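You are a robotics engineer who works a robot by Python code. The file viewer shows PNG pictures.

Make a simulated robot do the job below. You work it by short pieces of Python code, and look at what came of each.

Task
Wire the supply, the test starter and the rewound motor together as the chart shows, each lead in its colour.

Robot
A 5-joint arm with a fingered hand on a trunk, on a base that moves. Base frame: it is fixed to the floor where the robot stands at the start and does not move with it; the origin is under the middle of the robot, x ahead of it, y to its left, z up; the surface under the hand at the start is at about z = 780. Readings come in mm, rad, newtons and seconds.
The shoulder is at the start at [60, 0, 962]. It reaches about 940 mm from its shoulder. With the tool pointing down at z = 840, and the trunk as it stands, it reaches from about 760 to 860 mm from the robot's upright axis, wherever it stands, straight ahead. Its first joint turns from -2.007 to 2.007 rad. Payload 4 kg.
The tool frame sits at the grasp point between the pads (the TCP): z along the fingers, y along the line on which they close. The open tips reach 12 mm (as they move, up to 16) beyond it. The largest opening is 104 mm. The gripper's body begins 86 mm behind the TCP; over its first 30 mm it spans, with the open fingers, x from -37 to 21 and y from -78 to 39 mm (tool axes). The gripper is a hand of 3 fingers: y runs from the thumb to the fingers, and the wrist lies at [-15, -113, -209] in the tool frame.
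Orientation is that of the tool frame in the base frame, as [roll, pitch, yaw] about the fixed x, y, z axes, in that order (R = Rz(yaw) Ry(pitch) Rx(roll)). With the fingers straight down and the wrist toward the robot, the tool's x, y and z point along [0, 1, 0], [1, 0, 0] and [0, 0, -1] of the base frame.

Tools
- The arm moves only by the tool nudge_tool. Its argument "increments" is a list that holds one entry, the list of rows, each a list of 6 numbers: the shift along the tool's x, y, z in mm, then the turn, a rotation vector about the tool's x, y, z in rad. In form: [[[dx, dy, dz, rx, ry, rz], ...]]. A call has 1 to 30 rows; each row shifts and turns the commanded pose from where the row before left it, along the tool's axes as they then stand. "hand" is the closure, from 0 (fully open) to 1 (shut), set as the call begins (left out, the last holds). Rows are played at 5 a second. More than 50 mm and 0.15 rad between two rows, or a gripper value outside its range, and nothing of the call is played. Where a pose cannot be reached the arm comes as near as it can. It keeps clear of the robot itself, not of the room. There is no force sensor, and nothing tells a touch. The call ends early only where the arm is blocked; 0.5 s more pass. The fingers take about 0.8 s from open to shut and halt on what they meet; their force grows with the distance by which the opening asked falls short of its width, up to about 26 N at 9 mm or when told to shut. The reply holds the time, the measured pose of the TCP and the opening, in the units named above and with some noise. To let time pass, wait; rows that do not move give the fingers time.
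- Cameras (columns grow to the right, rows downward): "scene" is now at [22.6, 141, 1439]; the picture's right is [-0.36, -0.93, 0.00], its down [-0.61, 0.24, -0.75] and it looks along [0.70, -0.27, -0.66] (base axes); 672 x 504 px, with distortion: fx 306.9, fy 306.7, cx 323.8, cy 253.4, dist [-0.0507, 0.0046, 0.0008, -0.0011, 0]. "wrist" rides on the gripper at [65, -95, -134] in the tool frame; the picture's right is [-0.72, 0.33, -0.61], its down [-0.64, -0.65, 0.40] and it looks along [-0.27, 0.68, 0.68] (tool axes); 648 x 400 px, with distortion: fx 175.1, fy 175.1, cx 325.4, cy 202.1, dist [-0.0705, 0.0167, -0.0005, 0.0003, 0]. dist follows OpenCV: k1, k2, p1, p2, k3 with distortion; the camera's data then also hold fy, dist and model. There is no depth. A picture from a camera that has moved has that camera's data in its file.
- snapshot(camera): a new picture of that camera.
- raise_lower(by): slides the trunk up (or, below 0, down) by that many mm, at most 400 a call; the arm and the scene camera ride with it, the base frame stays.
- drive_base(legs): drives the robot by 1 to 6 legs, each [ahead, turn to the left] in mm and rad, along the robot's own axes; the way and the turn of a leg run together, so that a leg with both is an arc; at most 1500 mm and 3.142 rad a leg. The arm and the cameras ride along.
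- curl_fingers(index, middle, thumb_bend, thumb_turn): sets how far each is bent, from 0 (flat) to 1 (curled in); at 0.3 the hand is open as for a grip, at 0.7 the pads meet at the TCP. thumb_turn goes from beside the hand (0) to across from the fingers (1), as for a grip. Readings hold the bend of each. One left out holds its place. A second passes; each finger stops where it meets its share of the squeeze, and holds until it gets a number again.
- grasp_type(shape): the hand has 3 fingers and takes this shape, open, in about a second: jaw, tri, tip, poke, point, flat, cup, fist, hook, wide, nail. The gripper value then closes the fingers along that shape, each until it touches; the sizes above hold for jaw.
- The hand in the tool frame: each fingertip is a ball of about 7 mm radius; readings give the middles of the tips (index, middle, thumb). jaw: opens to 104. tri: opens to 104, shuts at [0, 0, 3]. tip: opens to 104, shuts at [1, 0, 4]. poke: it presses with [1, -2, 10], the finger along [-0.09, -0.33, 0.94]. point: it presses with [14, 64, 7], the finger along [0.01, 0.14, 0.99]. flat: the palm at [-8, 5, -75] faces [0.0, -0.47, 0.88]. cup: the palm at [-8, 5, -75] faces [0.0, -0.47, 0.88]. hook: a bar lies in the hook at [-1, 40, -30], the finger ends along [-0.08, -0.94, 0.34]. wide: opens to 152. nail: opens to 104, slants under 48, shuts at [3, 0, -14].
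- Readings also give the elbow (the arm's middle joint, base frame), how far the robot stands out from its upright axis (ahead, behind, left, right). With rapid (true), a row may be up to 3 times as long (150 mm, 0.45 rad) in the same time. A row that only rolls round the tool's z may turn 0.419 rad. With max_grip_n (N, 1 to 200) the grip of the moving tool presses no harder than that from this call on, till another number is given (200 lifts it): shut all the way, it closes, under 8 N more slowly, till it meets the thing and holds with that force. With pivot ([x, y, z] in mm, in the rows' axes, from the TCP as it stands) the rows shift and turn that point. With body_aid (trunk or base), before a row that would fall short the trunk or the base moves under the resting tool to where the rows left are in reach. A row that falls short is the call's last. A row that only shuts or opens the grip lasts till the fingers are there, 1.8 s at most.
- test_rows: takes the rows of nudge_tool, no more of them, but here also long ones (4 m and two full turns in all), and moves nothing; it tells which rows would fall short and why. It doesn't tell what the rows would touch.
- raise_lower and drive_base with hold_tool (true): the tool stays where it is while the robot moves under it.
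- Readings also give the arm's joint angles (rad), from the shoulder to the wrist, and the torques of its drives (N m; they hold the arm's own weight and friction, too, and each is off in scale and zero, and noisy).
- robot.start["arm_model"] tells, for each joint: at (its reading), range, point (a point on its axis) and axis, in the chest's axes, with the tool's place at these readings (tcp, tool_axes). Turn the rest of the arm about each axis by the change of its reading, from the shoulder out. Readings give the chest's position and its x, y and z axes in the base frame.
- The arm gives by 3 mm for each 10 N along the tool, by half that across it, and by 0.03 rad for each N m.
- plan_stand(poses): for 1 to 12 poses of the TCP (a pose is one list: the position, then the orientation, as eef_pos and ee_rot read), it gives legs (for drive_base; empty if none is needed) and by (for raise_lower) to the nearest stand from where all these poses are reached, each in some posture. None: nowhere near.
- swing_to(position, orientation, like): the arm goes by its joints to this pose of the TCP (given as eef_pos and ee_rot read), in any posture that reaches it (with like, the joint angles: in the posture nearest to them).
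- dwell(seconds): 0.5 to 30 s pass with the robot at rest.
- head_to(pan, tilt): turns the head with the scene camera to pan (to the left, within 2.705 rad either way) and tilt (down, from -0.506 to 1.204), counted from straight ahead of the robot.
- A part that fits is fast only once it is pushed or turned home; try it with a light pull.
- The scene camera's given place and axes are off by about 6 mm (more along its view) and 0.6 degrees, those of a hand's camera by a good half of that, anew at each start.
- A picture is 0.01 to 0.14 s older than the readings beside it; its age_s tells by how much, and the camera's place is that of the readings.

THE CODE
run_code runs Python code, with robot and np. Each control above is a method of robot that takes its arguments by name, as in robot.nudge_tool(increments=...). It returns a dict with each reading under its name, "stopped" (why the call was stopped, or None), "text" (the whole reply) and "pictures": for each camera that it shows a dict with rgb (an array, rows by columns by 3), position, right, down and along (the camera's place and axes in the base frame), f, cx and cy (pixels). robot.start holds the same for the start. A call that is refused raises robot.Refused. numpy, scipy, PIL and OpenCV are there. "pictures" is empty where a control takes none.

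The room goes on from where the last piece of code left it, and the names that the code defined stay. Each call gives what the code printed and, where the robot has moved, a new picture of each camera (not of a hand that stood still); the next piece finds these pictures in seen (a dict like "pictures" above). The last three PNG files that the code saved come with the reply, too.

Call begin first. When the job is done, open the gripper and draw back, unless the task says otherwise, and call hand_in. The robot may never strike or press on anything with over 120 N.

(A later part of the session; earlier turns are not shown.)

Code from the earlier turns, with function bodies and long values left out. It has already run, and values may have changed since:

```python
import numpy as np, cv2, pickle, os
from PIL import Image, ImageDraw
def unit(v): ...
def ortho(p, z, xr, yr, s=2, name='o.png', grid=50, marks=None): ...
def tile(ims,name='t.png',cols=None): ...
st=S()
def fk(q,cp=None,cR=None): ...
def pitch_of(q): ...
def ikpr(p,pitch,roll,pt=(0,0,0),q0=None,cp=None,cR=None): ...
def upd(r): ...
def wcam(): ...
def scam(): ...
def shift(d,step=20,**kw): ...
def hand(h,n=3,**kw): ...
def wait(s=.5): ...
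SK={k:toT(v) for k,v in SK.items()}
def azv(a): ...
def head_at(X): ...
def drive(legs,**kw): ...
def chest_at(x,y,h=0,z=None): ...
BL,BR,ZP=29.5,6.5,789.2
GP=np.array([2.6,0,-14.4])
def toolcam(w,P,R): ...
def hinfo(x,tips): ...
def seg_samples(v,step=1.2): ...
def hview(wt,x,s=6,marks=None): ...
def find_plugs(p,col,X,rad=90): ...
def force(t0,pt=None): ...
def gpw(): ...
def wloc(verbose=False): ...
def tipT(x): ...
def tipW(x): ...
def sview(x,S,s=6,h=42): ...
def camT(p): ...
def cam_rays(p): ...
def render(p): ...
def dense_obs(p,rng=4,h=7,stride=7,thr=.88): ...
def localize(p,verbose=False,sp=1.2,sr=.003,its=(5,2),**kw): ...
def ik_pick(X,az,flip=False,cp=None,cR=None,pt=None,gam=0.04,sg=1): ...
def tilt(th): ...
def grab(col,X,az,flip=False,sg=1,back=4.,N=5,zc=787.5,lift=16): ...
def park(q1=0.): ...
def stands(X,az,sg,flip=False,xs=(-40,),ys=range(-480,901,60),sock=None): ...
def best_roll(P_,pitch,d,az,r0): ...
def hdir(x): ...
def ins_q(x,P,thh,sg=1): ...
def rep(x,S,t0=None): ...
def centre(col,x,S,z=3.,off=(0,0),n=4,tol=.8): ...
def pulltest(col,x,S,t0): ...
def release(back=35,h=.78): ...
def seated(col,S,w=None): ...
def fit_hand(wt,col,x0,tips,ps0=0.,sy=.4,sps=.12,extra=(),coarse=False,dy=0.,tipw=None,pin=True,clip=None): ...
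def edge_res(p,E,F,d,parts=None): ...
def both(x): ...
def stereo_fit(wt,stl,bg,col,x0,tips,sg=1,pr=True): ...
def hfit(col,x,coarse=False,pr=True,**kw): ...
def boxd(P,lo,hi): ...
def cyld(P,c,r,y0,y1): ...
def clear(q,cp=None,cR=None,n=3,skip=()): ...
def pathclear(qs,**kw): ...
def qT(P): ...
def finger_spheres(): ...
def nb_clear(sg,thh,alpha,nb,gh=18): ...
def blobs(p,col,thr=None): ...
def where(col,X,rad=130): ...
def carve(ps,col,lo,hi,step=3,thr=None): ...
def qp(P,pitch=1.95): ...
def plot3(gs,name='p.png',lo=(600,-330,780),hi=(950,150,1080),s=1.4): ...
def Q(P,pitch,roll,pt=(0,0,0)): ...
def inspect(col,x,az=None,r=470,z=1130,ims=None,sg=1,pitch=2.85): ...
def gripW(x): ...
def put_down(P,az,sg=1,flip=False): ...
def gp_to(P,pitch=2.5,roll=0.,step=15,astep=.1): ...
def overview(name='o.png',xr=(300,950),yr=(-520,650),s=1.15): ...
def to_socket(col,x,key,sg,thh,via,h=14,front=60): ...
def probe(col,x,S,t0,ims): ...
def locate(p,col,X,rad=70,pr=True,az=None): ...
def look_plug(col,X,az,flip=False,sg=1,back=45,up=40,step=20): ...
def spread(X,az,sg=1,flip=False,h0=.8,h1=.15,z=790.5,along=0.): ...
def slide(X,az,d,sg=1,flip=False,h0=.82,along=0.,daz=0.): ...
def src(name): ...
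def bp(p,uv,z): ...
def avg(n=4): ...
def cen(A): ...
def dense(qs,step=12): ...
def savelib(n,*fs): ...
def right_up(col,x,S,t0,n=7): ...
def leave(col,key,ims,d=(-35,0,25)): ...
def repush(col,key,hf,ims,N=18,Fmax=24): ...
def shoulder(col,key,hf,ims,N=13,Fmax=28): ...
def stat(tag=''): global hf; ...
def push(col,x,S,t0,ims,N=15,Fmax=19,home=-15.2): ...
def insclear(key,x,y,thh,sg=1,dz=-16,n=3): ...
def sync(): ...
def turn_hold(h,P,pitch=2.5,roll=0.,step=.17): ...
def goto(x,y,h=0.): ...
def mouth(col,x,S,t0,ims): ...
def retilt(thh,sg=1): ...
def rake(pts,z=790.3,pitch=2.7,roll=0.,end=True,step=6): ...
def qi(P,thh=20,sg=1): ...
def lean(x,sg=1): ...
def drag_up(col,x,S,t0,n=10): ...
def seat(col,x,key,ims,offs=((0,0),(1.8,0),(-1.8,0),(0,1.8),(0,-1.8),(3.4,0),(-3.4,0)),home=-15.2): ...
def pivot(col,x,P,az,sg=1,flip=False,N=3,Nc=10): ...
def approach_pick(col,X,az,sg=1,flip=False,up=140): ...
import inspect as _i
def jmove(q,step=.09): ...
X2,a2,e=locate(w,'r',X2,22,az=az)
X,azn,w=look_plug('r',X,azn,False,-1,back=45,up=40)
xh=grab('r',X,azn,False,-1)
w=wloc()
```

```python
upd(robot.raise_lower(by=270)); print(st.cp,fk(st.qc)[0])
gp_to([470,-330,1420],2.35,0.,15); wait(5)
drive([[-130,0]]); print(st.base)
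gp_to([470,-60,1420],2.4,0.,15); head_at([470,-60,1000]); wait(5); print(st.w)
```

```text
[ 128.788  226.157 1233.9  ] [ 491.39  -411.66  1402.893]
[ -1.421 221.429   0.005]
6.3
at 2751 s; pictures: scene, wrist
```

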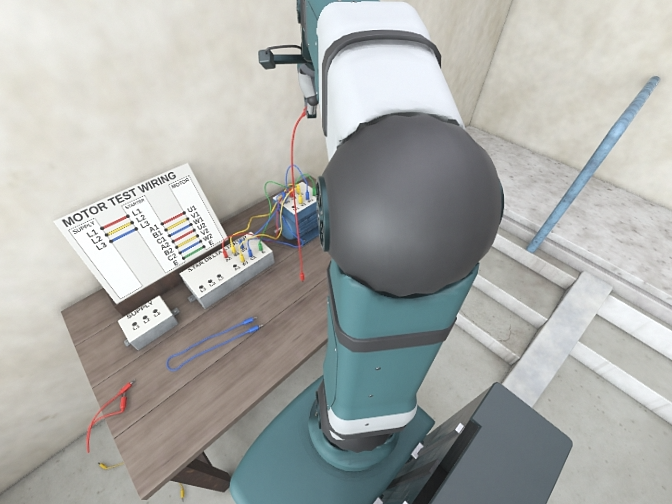

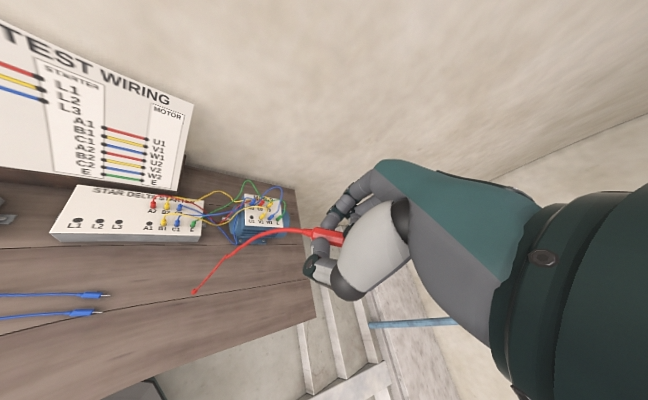

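```python
sc=scam(); w=wcam()
def ray(p,uv):
    X=bp(p,uv,700.); return p['position'],unit(X-p['position'])
def tri(obs):
    A=np.zeros((3,3)); b=np.zeros(3)
    for p,uv in obs:
        o,d=ray(p,uv); M=np.eye(3)-np.outer(d,d); A+=M; b+=M@o
    return np.linalg.solve(A,b)
print(tri([(sc,(302,277)),(w,(194,292))]), gpw(), st.w)
print([j['range'] for j in robot.start['arm_model']['joints']] if isinstance(robot.start['arm_model'],dict) and 'joints' in robot.start['arm_model'] else robot.start['arm_model'])
cp,cR=chest_at(st.base[0],st.base[1],st.base[2],966)
for P,pi,ro in [([510,-200,1100],2.4,.2),([460,-230,1040],2.5,.7),([400,-170,980],2.9,1.4),([390,-80,930],3.3,2.0),([395,-10,870],3.55,2.35)]:
    q,e=ikpr(np.array(P,float),pi,ro,pt=GP,cp=cp,cR=cR); print(P,q.round(2),round(e,1),clear(q,cp,cR,n=2))
for P in ([400,20,790],[400,20,825],[380,0,790],[380,0,825]):
  for a in (80,90,100):
    q,th,e=ik_pick(np.array(P,float),np.radians(a),True,cp,cR,sg=-1); print(P,a,q.round(2),round(pitch_of(q),2),round(tilt(th)),round(e,1),clear(q,cp,cR,n=2))
```

```text
[488.53  -25.083 878.319] [ 530.621 -429.788  802.776] 6.3
{'at': [-0.01361, 0.01274, 0.0, 1.87256, 0.0, 0.61052, 0.011], 'range': [[-1.95477, 1.95477], [-0.31416, 2.70526], [0.0, 0.0], [0.03491, 2.56563], [0.0, 0.0], [-2.00713, 2.00713], [-3.00197, 3.00197]], 'point': [[60.0, -0.1, -102.9], [60.0, -0.1, -2.9], [61.3, -0.1, 98.9], [101.7, 0.5, 335.9], [221.2, 2.1, 336.4], [450.4, 5.2, 261.7], [492.6, 5.8, 205.8]], 'axis': [[0.0, 0.0001, -1.0], [-0.0136, 0.9999, 0.0001], [0.0, 0.0, 0.0], [-0.0136, 0.9999, 0.0001], [0.0, 0.0, 0.0], [-0.0136, 0.9999, 0.0001], [0.6017, 0.0082, -0.7987]], 'slides': [False, False, False, False, False, False, False], 'tcp': [563.8, 22.3, 52.6], 'tool_axes': [[-0.0048, 1.0, 0.0067], [1.0, 0.0048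, -0.0001], [-0.0002, 0.0067, -1.0]]}
[510, -200, 1100] [0.79 0.27 1.41 0.72 0.2 ] 0.0 [(90, 'thIP', 'table'), (199, 'iDIP', 'plugW1')]
[460, -230, 1040] [0.9  0.26 1.57 0.67 0.7 ] 0.0 [(90, 'thIP', 'table'), (220, 'iDIP', 'tbox')]
[400, -170, 980] [0.91 0.21 1.73 0.96 1.4 ] 0.0 [(90, 'thIP', 'table'), (258, 'thIP', 'tbox')]
[390, -80, 930] [0.78 0.26 1.78 1.26 2.  ] 0.0 [(90, 'thIP', 'table'), (247, 'cam', 'tbox')]
[395, -10, 870] [0.62 0.37 1.82 1.35 2.35] 0.0 [(90, 'thIP', 'table'), (199, 'cam', 'tbox')]
[400, 20, 790] 80 [0.52 0.69 1.66 1.52 2.7 ] 3.88 17 0.0 [(26, 'thenar2', 'table'), (148, 'wrist', 'tbox')]
[400, 20, 790] 90 [0.55 0.75 1.59 1.62 2.44] 3.97 28 0.0 [(23, 'thenar2', 'table'), (130, 'wrist', 'tbox')]
[400, 20, 790] 100 [0.57 0.88 1.45 1.82 2.14] 4.15 45 0.0 [(16, 'thenar2', 'table'), (99, 'wrist', 'motor')]
[400, 20, 825] 80 [0.52 0.63 1.65 1.6  2.7 ] 3.88 17 0.0 [(61, 'thenar2', 'table'), (154, 'wrist', 'tbox')]
[400, 20, 825] 90 [0.55 0.69 1.59 1.69 2.44] 3.97 28 0.0 [(58, 'thenar2', 'table'), (135, 'wrist', 'tbox')]
[400, 20, 825] 100 [0.57 0.82 1.45 1.88 2.14] 4.15 45 0.0 [(51, 'thenar2', 'table'), (101, 'wrist', 'tbox')]
[380, 0, 790] 80 [0.6  0.7  1.67 1.54 2.6 ] 3.91 21 0.0 [(25, 'thenar2', 'table'), (151, 'wrist', 'tbox')]
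[380, 0, 790] 90 [0.63 0.78 1.57 1.67 2.33] 4.02 34 0.0 [(21, 'thenar2', 'table'), (133, 'wrist', 'tbox')]
[380, 0, 790] 100 [0.65 0.96 1.37 1.95 1.98] 4.28 56 0.0 [(-3, 'cam', 'table'), (101, 'wrist', 'motor')]
[380, 0, 825] 80 [0.6  0.63 1.66 1.62 2.6 ] 3.91 21 0.0 [(60, 'thenar2', 'table'), (157, 'wrist', 'tbox')]
[380, 0, 825] 90 [0.63 0.71 1.57 1.74 2.33] 4.02 34 0.0 [(56, 'thenar2', 'table'), (136, 'wrist', 'tbox')]
[380, 0, 825] 100 [0.65 0.89 1.39 1.99 2.  ] 4.27 55 1.2 [(34, 'cam', 'table'), (104, 'wrist', 'tbox')]
at 2751 s; pictures: none, as the robot has not moved
```

```python
gp_to([530,-10,1420],2.4,0.,15); wait(3); gp_to([530,-10,1345],2.4,0.,12); gp_to([530,-50,1330],2.4,0.,10)
for P,dz in [([530,-100,1330],67),([528,-170,1263],67),([500,-225,1196],67),([450,-235,1129],67)]:
    gp_to(P,2.4,0.2 if P[1]<-200 else 0.,14); upd(robot.raise_lower(by=-dz))
print(st.cp,fk(st.qc)[0],st.w)
gp_to([410,-205,1030],2.7,1.0,14); gp_to([388,-140,975],3.1,1.7,14); head_at([470,-60,790]); wait(); print(st.w)
```

```text
[ -1.393 224.783 965.4  ] [ 450.121 -236.185 1045.543] 7.3
7.3
at 2782 s; pictures: scene, wrist
```

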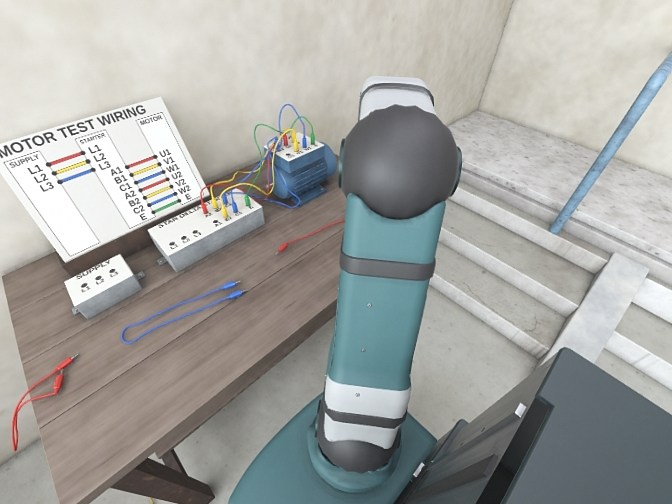

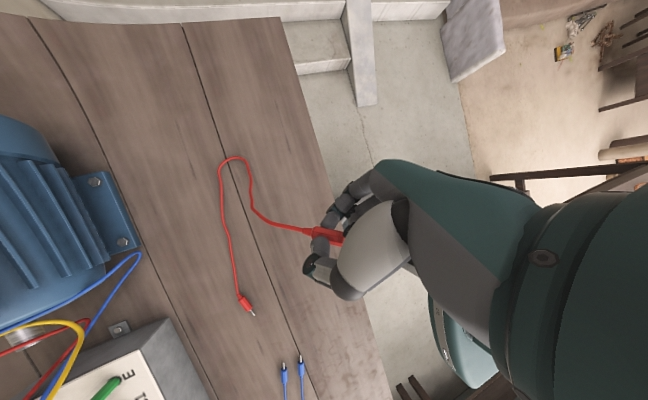

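```python
gp_to([392,-70,910],3.5,2.15,12); gp_to([398,-15,850],3.85,2.45,12); wait(); xh=hfit('r',xh); print(st.w)
put_down([400,15],np.radians(88),-1,True)
shift([0,0,60],15); gp_to([400,15,1000],3.2,1.6,20); gp_to([430,-50,1080],2.5,0.,20); park(1.15); head_at([500,0,790]); wait(); overview('o.png',(300,750),(-400,650),1.25);
```

```text
th -131.7 psi 0.1 face 19.1 off [-0.3 -1.   0.2] tip [-21.1  -2.9 -40.6] 0.15 54 w 6.6
6.6
down [ 0.4 -0.3  0.3]
Traceback (most recent call last):
  File "code249", line 3, in <module>
    shift([0,0,60],15); gp_to([400,15,1000],3.2,1.6,20); gp_to([430,-50,1080],2.5,0.,20); park(1.15); head_at([500,0,790]); wait(); overview('o.png',(300,750),(-400,650),1.25);
                                                                                                                                    ~~~~~~~~^^^^^^^^^^^^^^^^^^^^^^^^^^^^^^^^^^^
  File "code247", line 3, in ray
    X=bp(p,uv,700.); return p['position'],unit(X-p['position'])
  File "code120", line 2, in bp
    K=np.array([[p['f'],0,p['cx']],[0,p.get('fy',p['f']),p['cy']],[0,0,1.]]); n=cv2.undistortPoints(np.array([[uv]],float),K,np.array(p['dist'],float))[0,0]
                                                                                ~~~~~~~~~~~~~~~~~~~^^^^^^^^^^^^^^^^^^^^^^^^^^^^^^^^^^^^^^^^^^^^^^^^^^^^
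cv2.error: OpenCV(4.12.0) /io/opencv/modules/core/src/matrix_transform.cpp:181: error: (-215:Assertion failed) _src.dims() <= 2 && esz <= 32 in function 'transpose'
at 2811 s; pictures: scene, wrist
```

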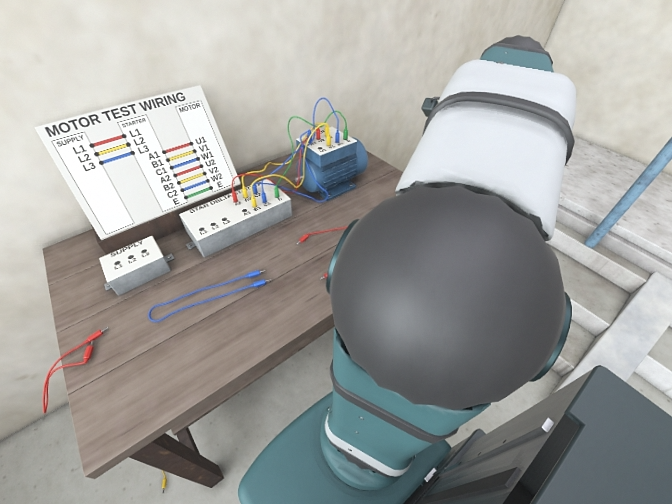

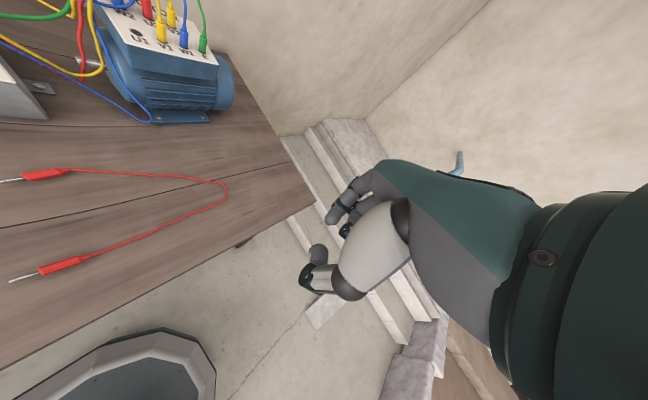

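```python
for n in ['ray','tri','jmove']:
    r=src(n); print(n, r)
    if r: exec(r[1],globals())
```

```text
ray ('lib.py', "def ray(p,uv):\n    uv=np.array(uv,float); sh=uv.shape; uv=uv.reshape(-1,2)\n    xd=(uv[:,0]-p['cx'])/p['f']; yd=(uv[:,1]-p['cy'])/p['fy']; k1,k2,p1,p2,k3=p['dist']\n    x=xd.copy(); y=yd.copy()\n    for i in range(40):\n        r2=x*x+y*y; d=1+k1*r2+k2*r2*r2+k3*r2**3\n        x,y=(xd-(2*p1*x*y+p2*(r2+2*x*x)))/d,(yd-(p1*(r2+2*y*y)+2*p2*x*y))/d\n    v=np.stack([x,y,np.ones_like(x)],-1)@Rcam(p).T\n    v/=np.linalg.norm(v,axis=1,keepdims=True)\n    return v.reshape(sh[:-1]+(3,))\n")
tri ('lib.py', "def tri(obs):\n    A=np.zeros((3,3)); b=np.zeros(3)\n    for p,uv in obs:\n        d=ray(p,uv); M=np.eye(3)-np.outer(d,d); A+=M; b+=M@p['position']\n    X=np.linalg.solve(A,b)\n    return X,[np.round(proj(p,X)-np.array(uv),1) for p,uv in obs]\n")
jmove None
at 2811 s; pictures: none, as the robot has not moved
```

```python
for x,y in [(-30,40),(-30,104),(-30,160),(-30,220),(0,220),(-30,280),(20,104)]:
    for thh in (21,0,-5):
        try: print((x,y),thh,insclear('A1',x,y,thh))
        except Exception as e: print((x,y),thh,'ERR',e)
```

```text
(-30, 40) 21 (7, 0, [(10, 'thIP', 'plugB1'), (12, 'thIP', 'starter'), (30, 'thIP', 'plugC1')])
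(-30, 40) 0 (7, 0, [(0, 'cam', 'table'), (6, 'palm3', 'starter'), (9, 'thIP', 'plugB1')])
(-30, 40) -5 (7, 0, [(-11, 'cam', 'table'), (1, 'palm3', 'starter'), (9, 'thIP', 'plugB1')])
(-30, 104) 21 (1, 0, [(12, 'thIP', 'starter'), (14, 'thIP', 'plugB1'), (33, 'iDIP', 'plugA2')])
(-30, 104) 0 (2, 0, [(0, 'cam', 'table'), (6, 'palm3', 'starter'), (13, 'thIP', 'plugB1')])
(-30, 104) -5 (2, 0, [(-11, 'cam', 'table'), (1, 'palm3', 'starter'), (13, 'thIP', 'plugB1')])
(-30, 160) 21 (-2, 0, [(12, 'thIP', 'starter'), (16, 'thIP', 'plugB1'), (30, 'iDIP', 'plugA2')])
(-30, 160) 0 (-2, 0, [(0, 'cam', 'table'), (6, 'palm3', 'starter'), (15, 'thIP', 'plugB1')])
(-30, 160) -5 (-2, 0, [(-11, 'cam', 'table'), (1, 'palm3', 'starter'), (15, 'thIP', 'plugB1')])
(-30, 220) 21 (-7, 0, [(12, 'thIP', 'starter'), (19, 'thIP', 'plugB1'), (27, 'iDIP', 'plugA2')])
(-30, 220) 0 (-7, 0, [(0, 'cam', 'table'), (6, 'palm3', 'starter'), (18, 'thIP', 'plugB1')])
(-30, 220) -5 (-7, 0, [(-11, 'cam', 'table'), (1, 'palm3', 'starter'), (18, 'thIP', 'plugB1')])
(0, 220) 21 (-8, 0, [(12, 'thIP', 'starter'), (19, 'thIP', 'plugB1'), (27, 'iDIP', 'plugA2')])
(0, 220) 0 (-7, 0, [(0, 'cam', 'table'), (6, 'palm3', 'starter'), (18, 'thIP', 'plugB1')])
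(0, 220) -5 (-7, 0, [(-11, 'cam', 'table'), (1, 'palm3', 'starter'), (18, 'thIP', 'plugB1')])
(-30, 280) 21 (-12, 0, [(12, 'thIP', 'starter'), (22, 'thIP', 'plugB1'), (24, 'iDIP', 'plugA2')])
(-30, 280) 0 (-12, 0, [(0, 'cam', 'table'), (6, 'palm3', 'starter'), (21, 'thIP', 'plugB1')])
(-30, 280) -5 (-12, 0, [(-11, 'cam', 'table'), (1, 'palm3', 'starter'), (21, 'thIP', 'plugB1')])
(20, 104) 21 (2, 0, [(12, 'thIP', 'starter'), (13, 'thIP', 'plugB1'), (33, 'iDIP', 'plugA2')])
(20, 104) 0 (2, 0, [(0, 'cam', 'table'), (6, 'palm3', 'starter'), (13, 'thIP', 'plugB1')])
(20, 104) -5 (2, 0, [(-11, 'cam', 'table'), (1, 'palm3', 'starter'), (13, 'thIP', 'plugB1')])
at 2811 s; pictures: none, as the robot has not moved
```

```python
park(0.9); goto(-30,140,0); park(1.15); head_at([520,0,790]); wait(); overview('o.png',(300,750),(-400,650),1.25);
```

```text
base [-32.079 144.252  -0.005]
at 2823 s; pictures: scene, wrist, o.png
```

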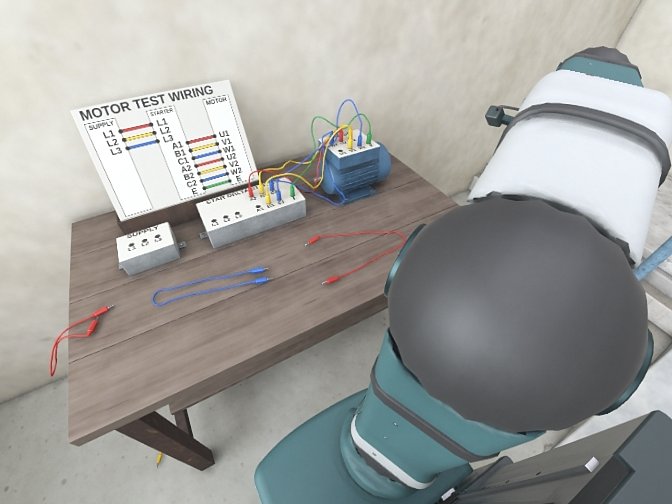

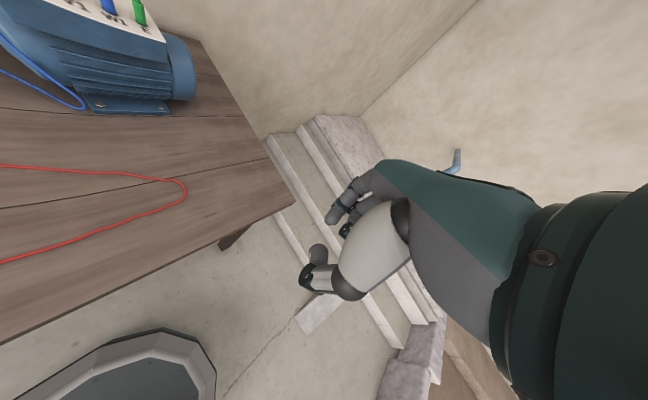

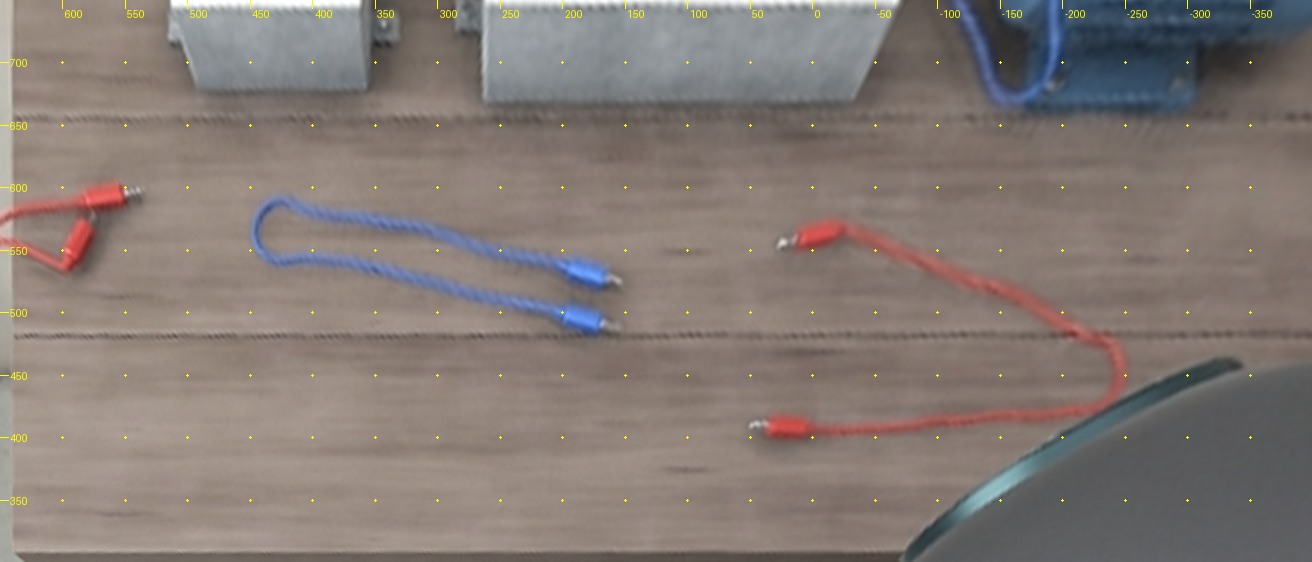

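```python
XA,aA,e=locate(st.sc,'r',[560,-5,ZP],30,az=np.radians(105)); XB,aB,e=locate(st.sc,'r',[405,20,ZP],30,az=np.radians(88))
for X,a in ((XA,aA),(XB,aB)):
    q,th,e=ik_pick(np.r_[X[:2],790],a); print(q.round(2),np.degrees(th).round(),round(e,1),clear(q))
    stands(X,a,1,xs=(-30,),ys=range(-220,221,60))
```

```text
plug [559.6  -4.3] 98.0 rms 0.099 others []
plug [406.3  20.6] 85.3 rms 0.069 others []
[ 0.27  0.48  2.07 -0.17 -0.53] -20.0 0.0 [(25, 'thenar2', 'table'), (49, 'palm4', 'starter'), (80, 'palm4', 'plugtE')]
(-30,-220) tilt 10 q [-0.35  0.53  1.98 -0.07  0.26]
(-30,-160) tilt 5 q [-0.25  0.49  2.04 -0.07  0.14]
(-30,-100) tilt 0 q [-0.15  0.46  2.08 -0.08  0.01]
(-30,-40) tilt -4 q [-0.04  0.45  2.1  -0.09 -0.12]
(-30,20) tilt -9 q [ 0.06  0.44  2.11 -0.11 -0.26]
(-30,80) tilt -15 q [ 0.17  0.45  2.1  -0.13 -0.39]
(-30,140) tilt -20 q [ 0.27  0.48  2.07 -0.17 -0.52]
(-30,200) tilt -26 q [ 0.36  0.51  2.03 -0.21 -0.65]
[ 0.33  0.18  2.55 -0.3  -0.32] -12.0 1.8 [(27, 'thenar2', 'table'), (199, 'palm4', 'starter'), (229, 'palm4', 'plugC1')]
(-30,-220) tilt 31 q [-0.5   0.33  2.52 -0.56  0.76]
(-30,200) tilt -18 q [ 0.45  0.22  2.51 -0.33 -0.47]
at 2823 s; pictures: none, as the robot has not moved
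```

```python
park(.3)
X,az=approach_pick('r',XA,aA,1,False,140)
X,az=slide(X,az,(-5,8),daz=np.radians(64)-az)
X,az,w=look_plug('r',X,az)
q,th,e=ik_pick(np.r_[X[:2],790],az); print(np.degrees(th).round(),e,clear(q))
ortho(w,789,(450,680),(-150,100),3,'o.png',marks=[X]);
```

```text
plug [558.6  -2. ] 103.5 rms 0.096 others []
slide: down [-0.6  0.1  1.3] w 20.4
 grip 7.3 9.7
plug [553.4   6. ] 72.0 rms 0.042 others []
1.0 0.0007187378108811682 [(27, 'thenar2', 'table'), (58, 'palm4', 'starter'), (88, 'palm4', 'plugtE')]
at 2849 s; pictures: scene, wrist, o.png
```

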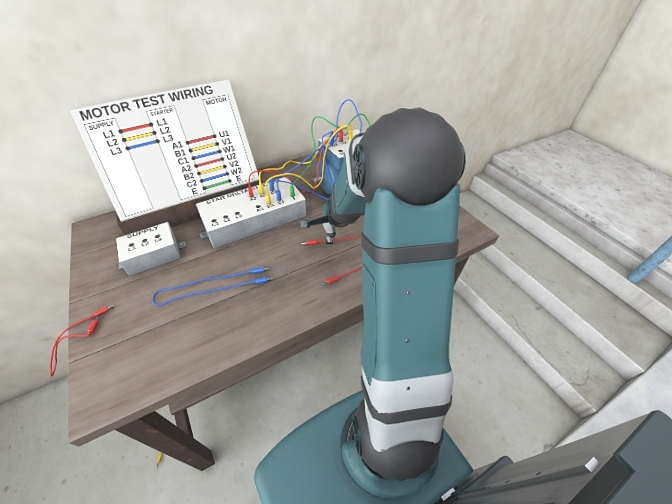

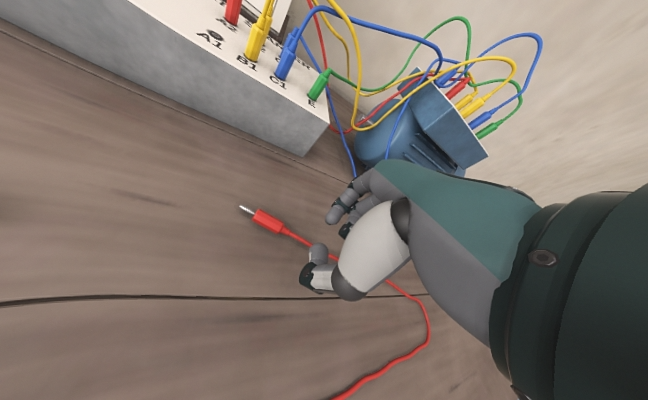

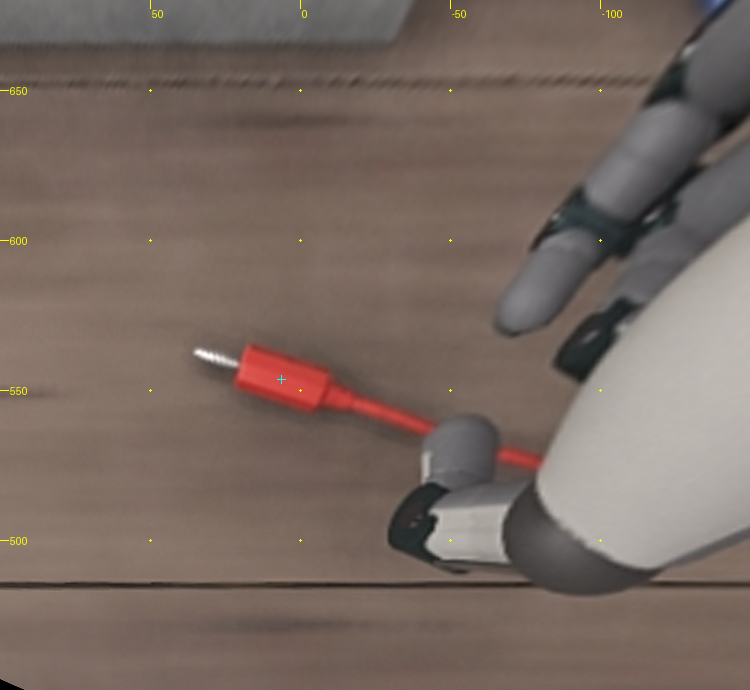

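```python
xh=grab('r',X,az-np.radians(5),False,1)
assert xh is not None
hand(1.0,2,max_grip_n=10); shift([0,0,60],12); ims=[]
xh=inspect('r',xh,np.radians(-14),r=490,z=1010,ims=ims,sg=1); print(st.w)
tile(ims,'a.png') if 'name' in _i.signature(tile).parameters else None
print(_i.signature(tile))
```

```text
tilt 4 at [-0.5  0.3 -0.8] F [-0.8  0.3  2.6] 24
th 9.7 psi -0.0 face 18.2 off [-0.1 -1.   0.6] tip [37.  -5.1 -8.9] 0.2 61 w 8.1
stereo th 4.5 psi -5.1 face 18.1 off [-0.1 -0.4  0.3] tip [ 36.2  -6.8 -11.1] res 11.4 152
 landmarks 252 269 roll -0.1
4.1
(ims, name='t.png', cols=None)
at 2866 s; pictures: scene, wrist, a.png
```

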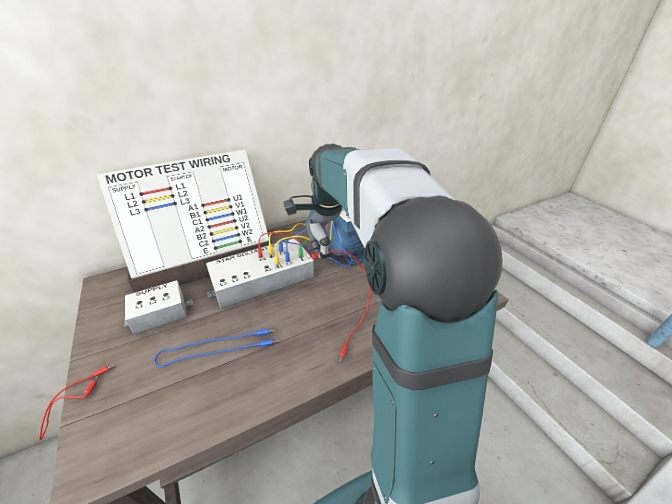

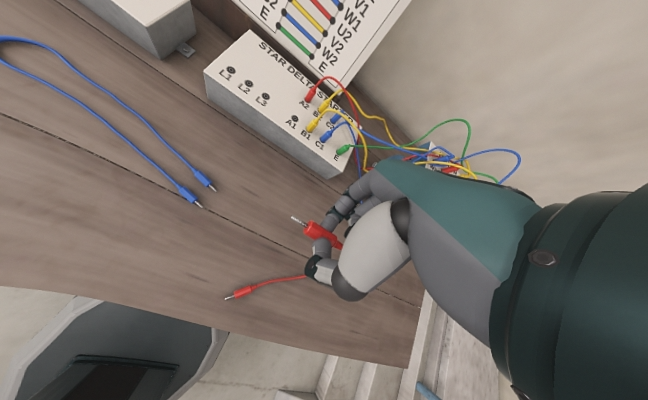

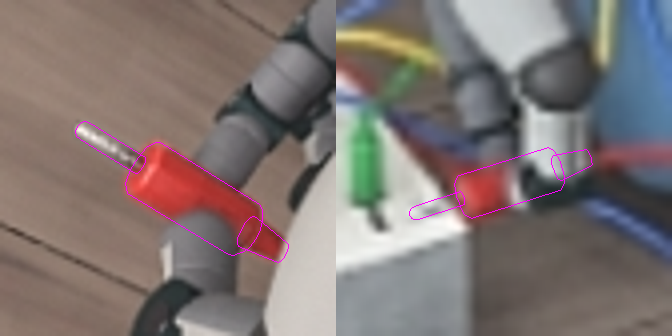

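```python
xh=to_socket('r',xh,'A1',1,21,[590,110,930]); print(st.w); S=SK['A1']
ims=[sview(xh,S,4)]; tile(ims,'a.png')
```

```text
clear (90, 'thIP', 'table')
th 3.2 psi -5.1 face 14.7 off [-0.  -0.6 -0.3] tip [ 33.1  -6.5 -12. ] 0.14 44 w 4.1
clear (43, 'iDIP', 'starter')
clear (10, 'thIP', 'plugB1') final [(5, 'thIP', 'plugB1'), (7, 'thIP', 'starter'), (23, 'iDIP', 'plugA2')]
th 7.4 psi -5.1 face 17.2 off [ 0.1 -0.2 -1. ] tip [ 36.1  -6.7 -10.6] 0.38 51 w 4.1
 tip [ 1.3 -0.5 11.7] dir [-0.23  0.08] th 7 F None w 4.1 nl 170 fit 0.38/51
4.1
at 2878 s; pictures: scene, wrist, a.png
```

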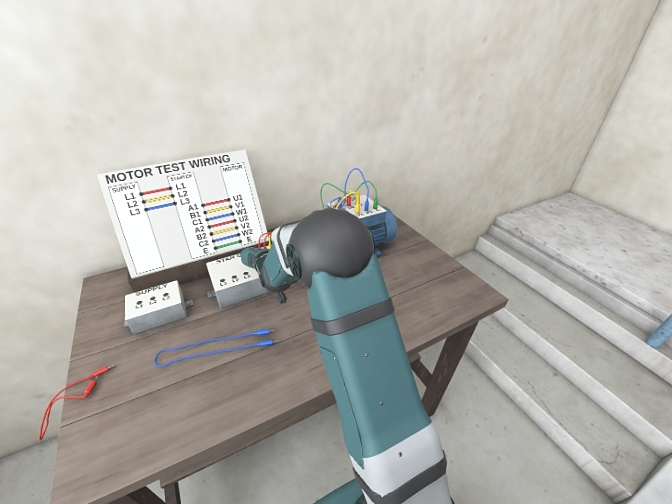

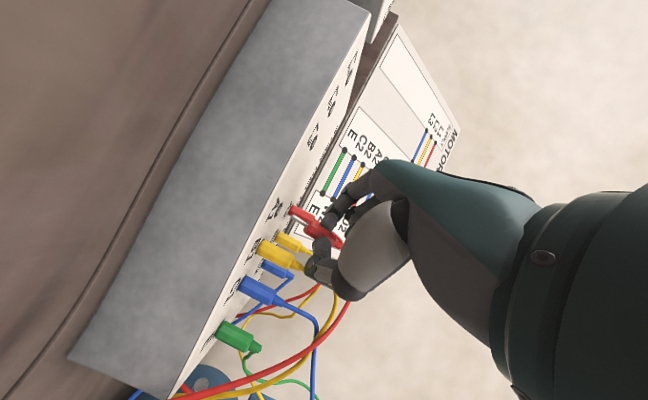

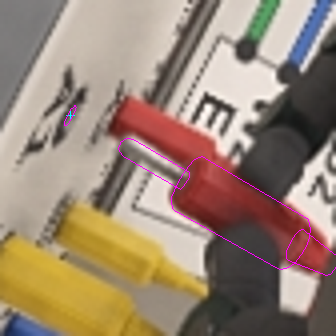

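```python
ims=[]
xh,ok=seat('r',xh,'A1',ims,offs=((0,0),(1.8,0),(-1.8,0))); print(ok,st.w); tile(ims,'a.png')
```

```text
tip [-2.7  2.1  5.4] dir [-0.27  0.11] th 5 F None w 4.2 nl 130 fit 0.40/40
 tip [ 2.5 -0.6  3.7] dir [-0.2   0.05] th 10 F None w 4.2 nl 125 fit 0.48/35
 tip [-0.2 -0.8  4.5] dir [-0.2   0.05] th 10 F None w 4.2 nl 125 fit 0.45/38
 tip [ 0.5 -1.1  2.4] dir [-0.18  0.04] th 12 F [ 0.1 -0.3  0.2] w 4.2 nl 122 fit 0.51/38
 tip [ 0.6 -1.3  1.7] dir [-0.17  0.03] th 12 F [-1.4 -0.2  1.6] w 4.2 nl 117 fit 0.52/34
 tip [ 1.2 -1.3 -0.2] dir [-0.16  0.02] th 13 F [ 0.4 -0.9  4.2] w 4.2 nl 113 fit 0.32/37
 tip [-1.2  0.2  0.2] dir [-0.19  0.05] th 11 F [ 2.8 -0.9  2.9] w 4.2 nl 112 fit 0.38/41
 tip [-2.9  1.2  0.1] dir [-0.22  0.07] th 9 F [ 0.4 -0.9  4.5] w 4.1 nl 111 fit 0.42/53
 tip [-3.8  3.2  0.4] dir [-0.23  0.09] th 7 F [ 1.8 -1.1  5.6] w 4.1 nl 110 fit 0.19/56
 tip [-9.2  6.7  0.1] dir [-0.3   0.14] th 2 F [ 1.9 -0.6  1.7] w 4.4 nl 94 fit 0.12/57
tip slid off
 tip [-8.4  6.5  3. ] dir [-0.31  0.16] th 1 F [ 0.5 -0.3  3.3] w 4.3 nl 91 fit 0.16/46
 tip [-8.8  6.3  3.2] dir [-0.34  0.17] th -1 F [-0.9 -0.6  5.3] w 4.3 nl 97 fit 0.14/48
not in with (0, 0)
 tip [2.3 0.1 4.2] dir [-0.34  0.17] th -1 F None w 4.1 nl 137 fit 0.17/53
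 tip [ 3.5 -0.4  4.8] dir [-0.33  0.17] th -0 F [-0.1 -0.2  0.4] w 4.1 nl 135 fit 0.20/43
 tip [ 3.9 -0.6  4. ] dir [-0.32  0.16] th 0 F [-1.4 -0.2  0.8] w 4.1 nl 128 fit 0.13/43
 tip [ 4.1 -0.3  3.7] dir [-0.33  0.17] th -0 F [-1.2 -0.3  2.1] w 4.1 nl 122 fit 0.21/41
 tip [ 4.  -0.1  2.9] dir [-0.33  0.16] th -0 F [-0.3 -0.2  4.3] w 4.1 nl 125 fit 0.19/41
 tip [2.5 1.  1.9] dir [-0.33  0.17] th -0 F [ 2.5 -0.4  4.4] w 4.1 nl 122 fit 0.27/44
 tip [ 4.2 -1.2 -0. ] dir [-0.16  0.02] th 13 F [ 3.5 -0.9  4.3] w 4.1 nl 118 fit 0.41/53
 tip [ 1.2  0.8 -0.5] dir [-0.2   0.06] th 10 F [ 0.7 -0.8  3.1] w 4.1 nl 100 fit 0.17/52
 tip [1.1 1.8 2. ] dir [-0.2   0.06] th 10 F [ 2.7 -1.5  2.2] w 4.1 nl 95 fit 0.33/48
 tip [ 1.   0.  -3.3] dir [-0.06 -0.06] th 20 F [ 0.2 -0.8  1.8] w 3.5 nl 95 fit 0.35/58
 tip [ 0.8  0.1 -3.2] dir [-0.07 -0.05] th 20 F [-1.7 -1.1  3.7] w 3.3 nl 95 fit 0.27/58
 tip [ 4.4 -1.4 -3.6] dir [ 0.02 -0.12] th 26 F [ 1.5 -1.2  4.4] w 3.3 nl 94 fit 0.30/57
 tip [ 0.5 -0.3 -4.8] dir [-0.02 -0.09] th 23 F [2.9 0.2 6.7] w 3.1 nl 92 fit 0.27/52
 tip [-2.9  0.2 -8. ] dir [-0.08 -0.04] th 19 F [2.7 0.  4.9] w 2.8 nl 81 fit 0.19/53
 tip [-3.1  0.8 -9. ] dir [-0.12 -0.  ] th 15 F [-1.1 -1.9  6.6] w 3.2 nl 83 fit 0.19/46
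 tip [-3.9  0.7 -8.8] dir [-0.12 -0.  ] th 15 F [-0.7 -1.  11.6] w 2.9 nl 83 fit 0.19/46
 tip [-3.8  0.2 -9.5] dir [-0.1  -0.02] th 17 F [ 3.6 -1.8 11. ] w 3.1 nl 77 fit 0.22/48
 tip [ -4.4   0.8 -10.1] dir [-0.13  0.01] th 15 F [ 0.1 -0.6 11.2] w 3.3 nl 80 fit 0.14/48
 tip [ -4.6   0.4 -10.5] dir [-0.13  0.01] th 15 F [-1.3 -1.1 14.4] w 3.2 nl 79 fit 0.17/46
 tip [ -4.4   0.5 -14.9] dir [-0.13  0.01] th 15 F [ 0.1 -1.  10.1] w 3.2 nl 67 fit 0.13/47
 tip [ -4.6   0.6 -15.6] dir [-0.14  0.01] th 14 F [-1.8  0.3 12.8] w 3.2 nl 69 fit 0.13/46
 tip [ -4.9   0.8 -15.6] dir [-0.15  0.02] th 14 F [ 1.3 -1.3 14.5] w 3.2 nl 69 fit 0.16/45
 tip [ -6.2   0.8 -15.6] dir [-0.19  0.04] th 11 F [-1.3 -1.1 -4.2] w 2.4 nl 67 fit 0.22/54
holds True
True 3.0
at 2904 s; pictures: scene, wrist, a.png
```

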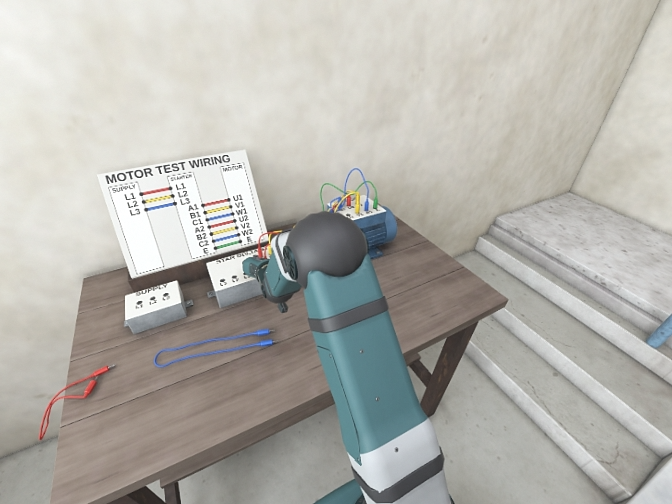

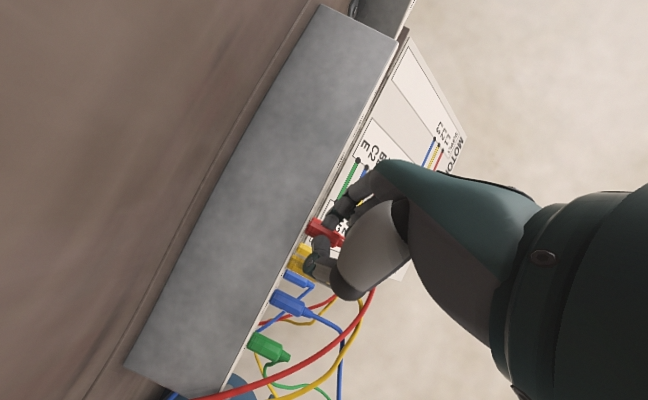

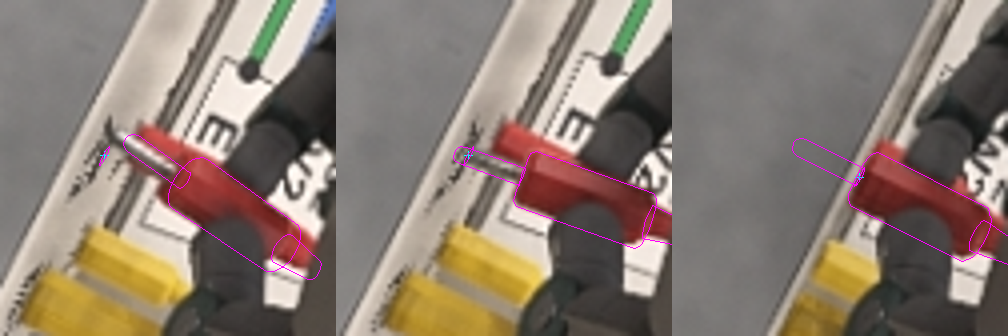

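```python
ims=[]; leave('r','A1',ims,d=(-30,15,25)); tile(ims,'a.png')
gp_to([500,130,1050],2.4,-.3,20); park(1.15); head_at([520,0,790]); wait(); overview('o.png',(300,800),(-400,650),1.25);
```

```text
seat -0.1
at 2919 s; pictures: scene, wrist, a.png, o.png
```

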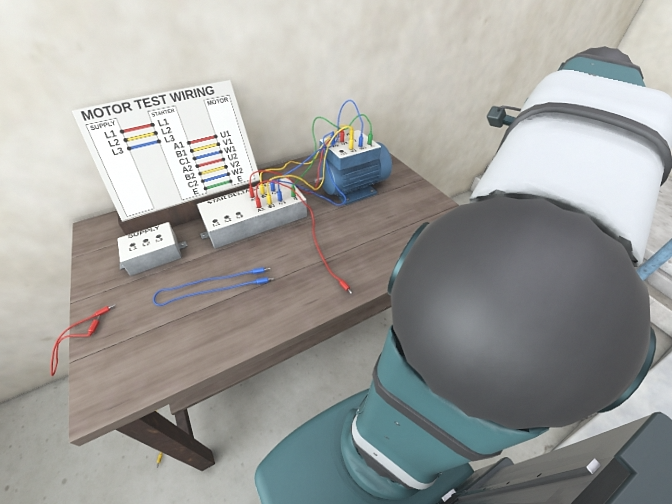

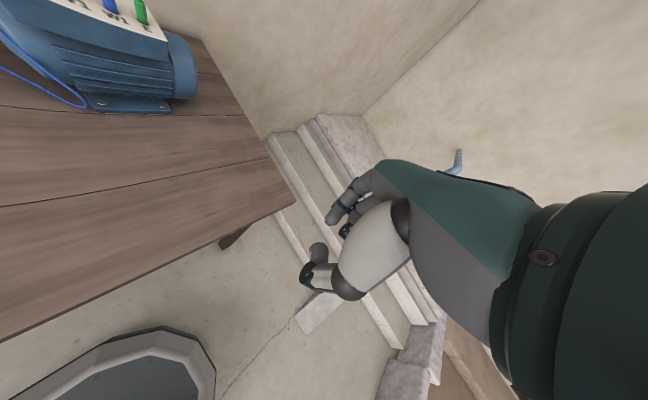

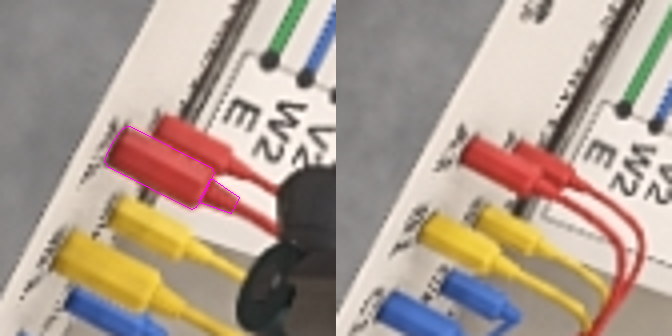

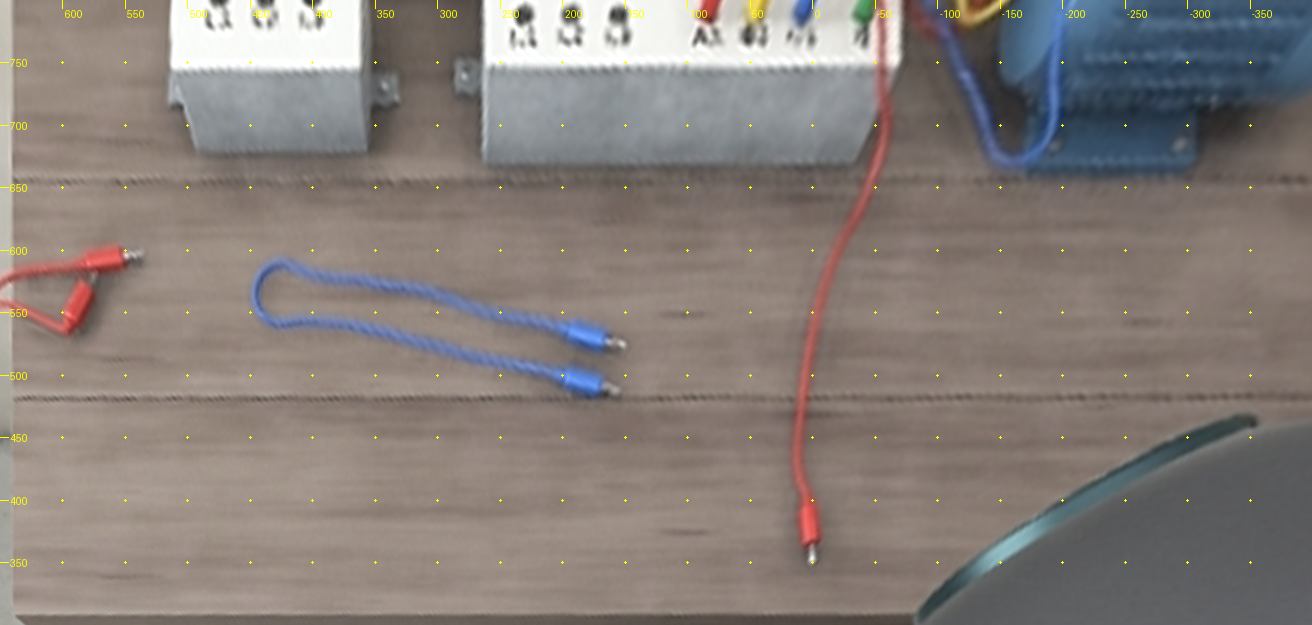

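```python
for x,y in [(-30,-220),(-30,-170),(-30,-120),(-30,-70),(-30,0)]:
    for thh in (21,5):
        try: print((x,y),thh,insclear('U1',x,y,thh))
        except Exception as e: print((x,y),thh,'ERR',e)
X,az,e=locate(st.sc,'r',[380,2,ZP],30,az=np.radians(185))
for a in (130,120,110,100):
    print(a); stands(np.array([392,22,790.]),np.radians(a),1,xs=(-70,),ys=range(-220,1,50))
```

```text
(-30, -220) 21 (5, 0, [(11, 'thIP', 'plugV1'), (12, 'thIP', 'tbox'), (31, 'thIP', 'plugW1')])
(-30, -220) 5 (6, 0, [(10, 'thIP', 'plugV1'), (11, 'thIP', 'tbox'), (30, 'thIP', 'plugW1')])
(-30, -170) 21 (1, 0, [(12, 'thIP', 'tbox'), (14, 'thIP', 'plugV1'), (30, 'iDIP', 'plugW2')])
(-30, -170) 5 (1, 0, [(11, 'thIP', 'tbox'), (13, 'thIP', 'plugV1'), (31, 'iDIP', 'plugW2')])
(-30, -120) 21 (-2, 0, [(12, 'thIP', 'tbox'), (16, 'thIP', 'plugV1'), (27, 'iDIP', 'plugW2')])
(-30, -120) 5 (-2, 0, [(11, 'thIP', 'tbox'), (15, 'thIP', 'plugV1'), (29, 'iDIP', 'plugW2')])
(-30, -70) 21 (-6, 0, [(12, 'thIP', 'tbox'), (19, 'thIP', 'plugV1'), (25, 'iDIP', 'plugW2')])
(-30, -70) 5 (-6, 0, [(11, 'thIP', 'tbox'), (18, 'thIP', 'plugV1'), (26, 'iDIP', 'plugW2')])
(-30, 0) 21 (-12, 0, [(12, 'iDIP', 'tbox'), (21, 'iDIP', 'plugW2'), (22, 'thIP', 'plugV1')])
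(-30, 0) 5 (-12, 0, [(11, 'thIP', 'tbox'), (21, 'thIP', 'plugV1'), (23, 'iDIP', 'plugW2')])
plug [380.6   4.3] -172.7 rms 0.082 others []
130
(-70,-220) tilt -8 q [-0.52  0.32  2.31 -0.19 -0.22]
(-70,-170) tilt -13 q [-0.43  0.28  2.4  -0.25 -0.34]
(-70,-120) tilt -18 q [-0.33  0.24  2.47 -0.31 -0.46]
(-70,-70) tilt -24 q [-0.23  0.22  2.54 -0.4  -0.6 ]
120
(-70,-220) tilt -1 q [-0.51  0.32  2.31 -0.18 -0.02]
(-70,-170) tilt -5 q [-0.42  0.28  2.39 -0.21 -0.14]
(-70,-120) tilt -10 q [-0.32  0.24  2.45 -0.25 -0.26]
(-70,-70) tilt -15 q [-0.21  0.21  2.51 -0.3  -0.39]
110
(-70,-220) tilt 7 q [-0.5   0.32  2.33 -0.2   0.18]
(-70,-170) tilt 2 q [-0.4   0.28  2.39 -0.22  0.07]
(-70,-120) tilt -2 q [-0.3   0.24  2.45 -0.23 -0.06]
(-70,-70) tilt -7 q [-0.2   0.21  2.49 -0.26 -0.19]
(-70,-20) tilt -12 q [-0.09  0.19  2.53 -0.29 -0.33]
100
(-70,-220) tilt 15 q [-0.49  0.33  2.36 -0.27  0.39]
(-70,-170) tilt 10 q [-0.39  0.28  2.42 -0.26  0.27]
(-70,-120) tilt 5 q [-0.29  0.24  2.46 -0.25  0.15]
(-70,-70) tilt 0 q [-0.18  0.21  2.5  -0.25  0.01]
(-70,-20) tilt -5 q [-0.07  0.19  2.52 -0.26 -0.13]
at 2919 s; pictures: none, as the robot has not moved
```

```python
park(0.6); goto(-50,-150,0); park(-.2)
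gp_to([370,-30,900],2.6,0.,20); wait(); w=wloc(); X,az,e=locate(w,'r',X,30,az=az); print(st.nl)
Rr=X-azv(az)*15
pts=[(Rr+azv(np.radians(a))*r)[:2] for a,r in ((225,42),(200,41),(180,41),(160,42),(140,43),(122,44))]; print(np.round(pts))
rake(pts)
gp_to([385,-30,860],2.5,0.,15); wait(); w=wloc(); ortho(w,789,(320,560),(-120,130),3,'o.png');
```

```text
base [ -45.943 -149.644    0.008]
plug [379.8   3.6] -174.4 rms 0.074 others []
196
[[365. -25.]
 [356.  -9.]
 [354.   5.]
 [355.  19.]
 [362.  33.]
 [371.  42.]]
rake down z 786.7 [-0.  -0.7  5.2] [ 2.6 -0.8  2.7] [ 1.8 -1.8  2.5]
at 2962 s; pictures: scene, wrist, o.png
```

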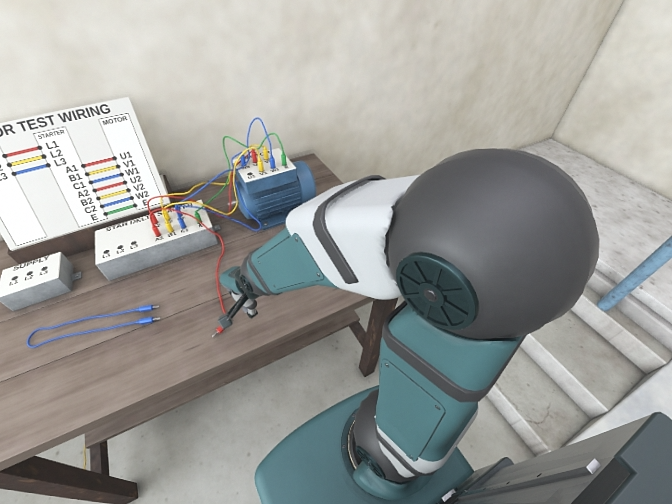

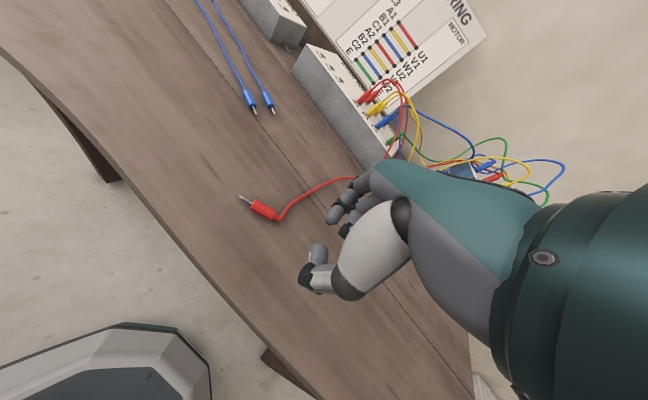

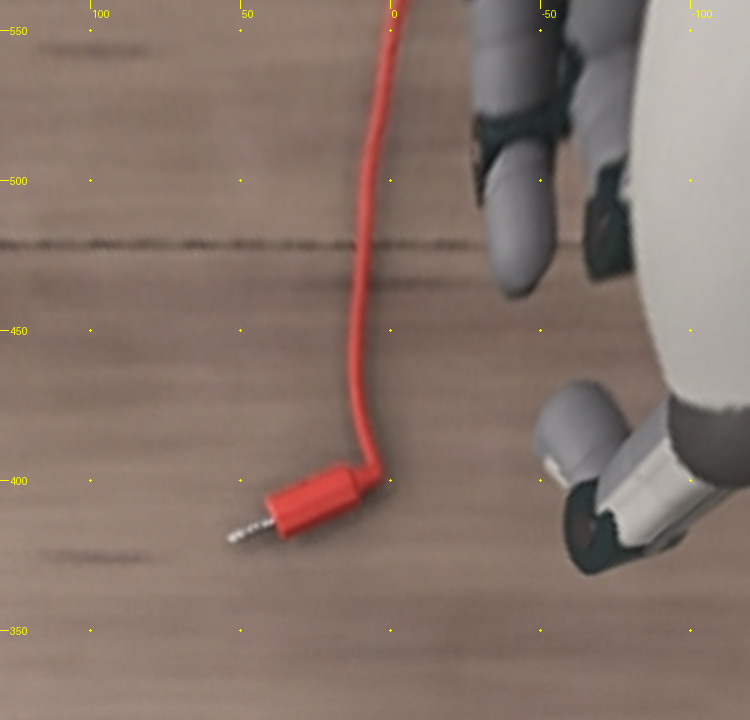

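```python
X,az,w=look_plug('r',np.array([393,26,ZP]),np.radians(115))
print(st.tips,GP)
q,th,e=ik_pick(np.r_[X[:2]-azv(az)[:2]*4,787.5],az); p,R=fk(q); print(np.degrees(th),e,q.round(2)); print((p+st.tips@R.T).round(1))
```

```text
plug [393.3  24.3] 115.3 rms 0.13 others []
[[  1.3  19.8 -14.1]
 [ -8.8  -3.7 -47. ]
 [  3.3 -21.2 -14.6]] [  2.6   0.  -14.4]
-2.6616048298126063 0.0008147556814675345 [-0.37  0.23  2.48 -0.25 -0.07]
[[413.5  28.  788.1]
 [394.7   9.6 820.4]
 [375.6  12.3 786.8]]
at 2964 s; pictures: scene, wrist
```

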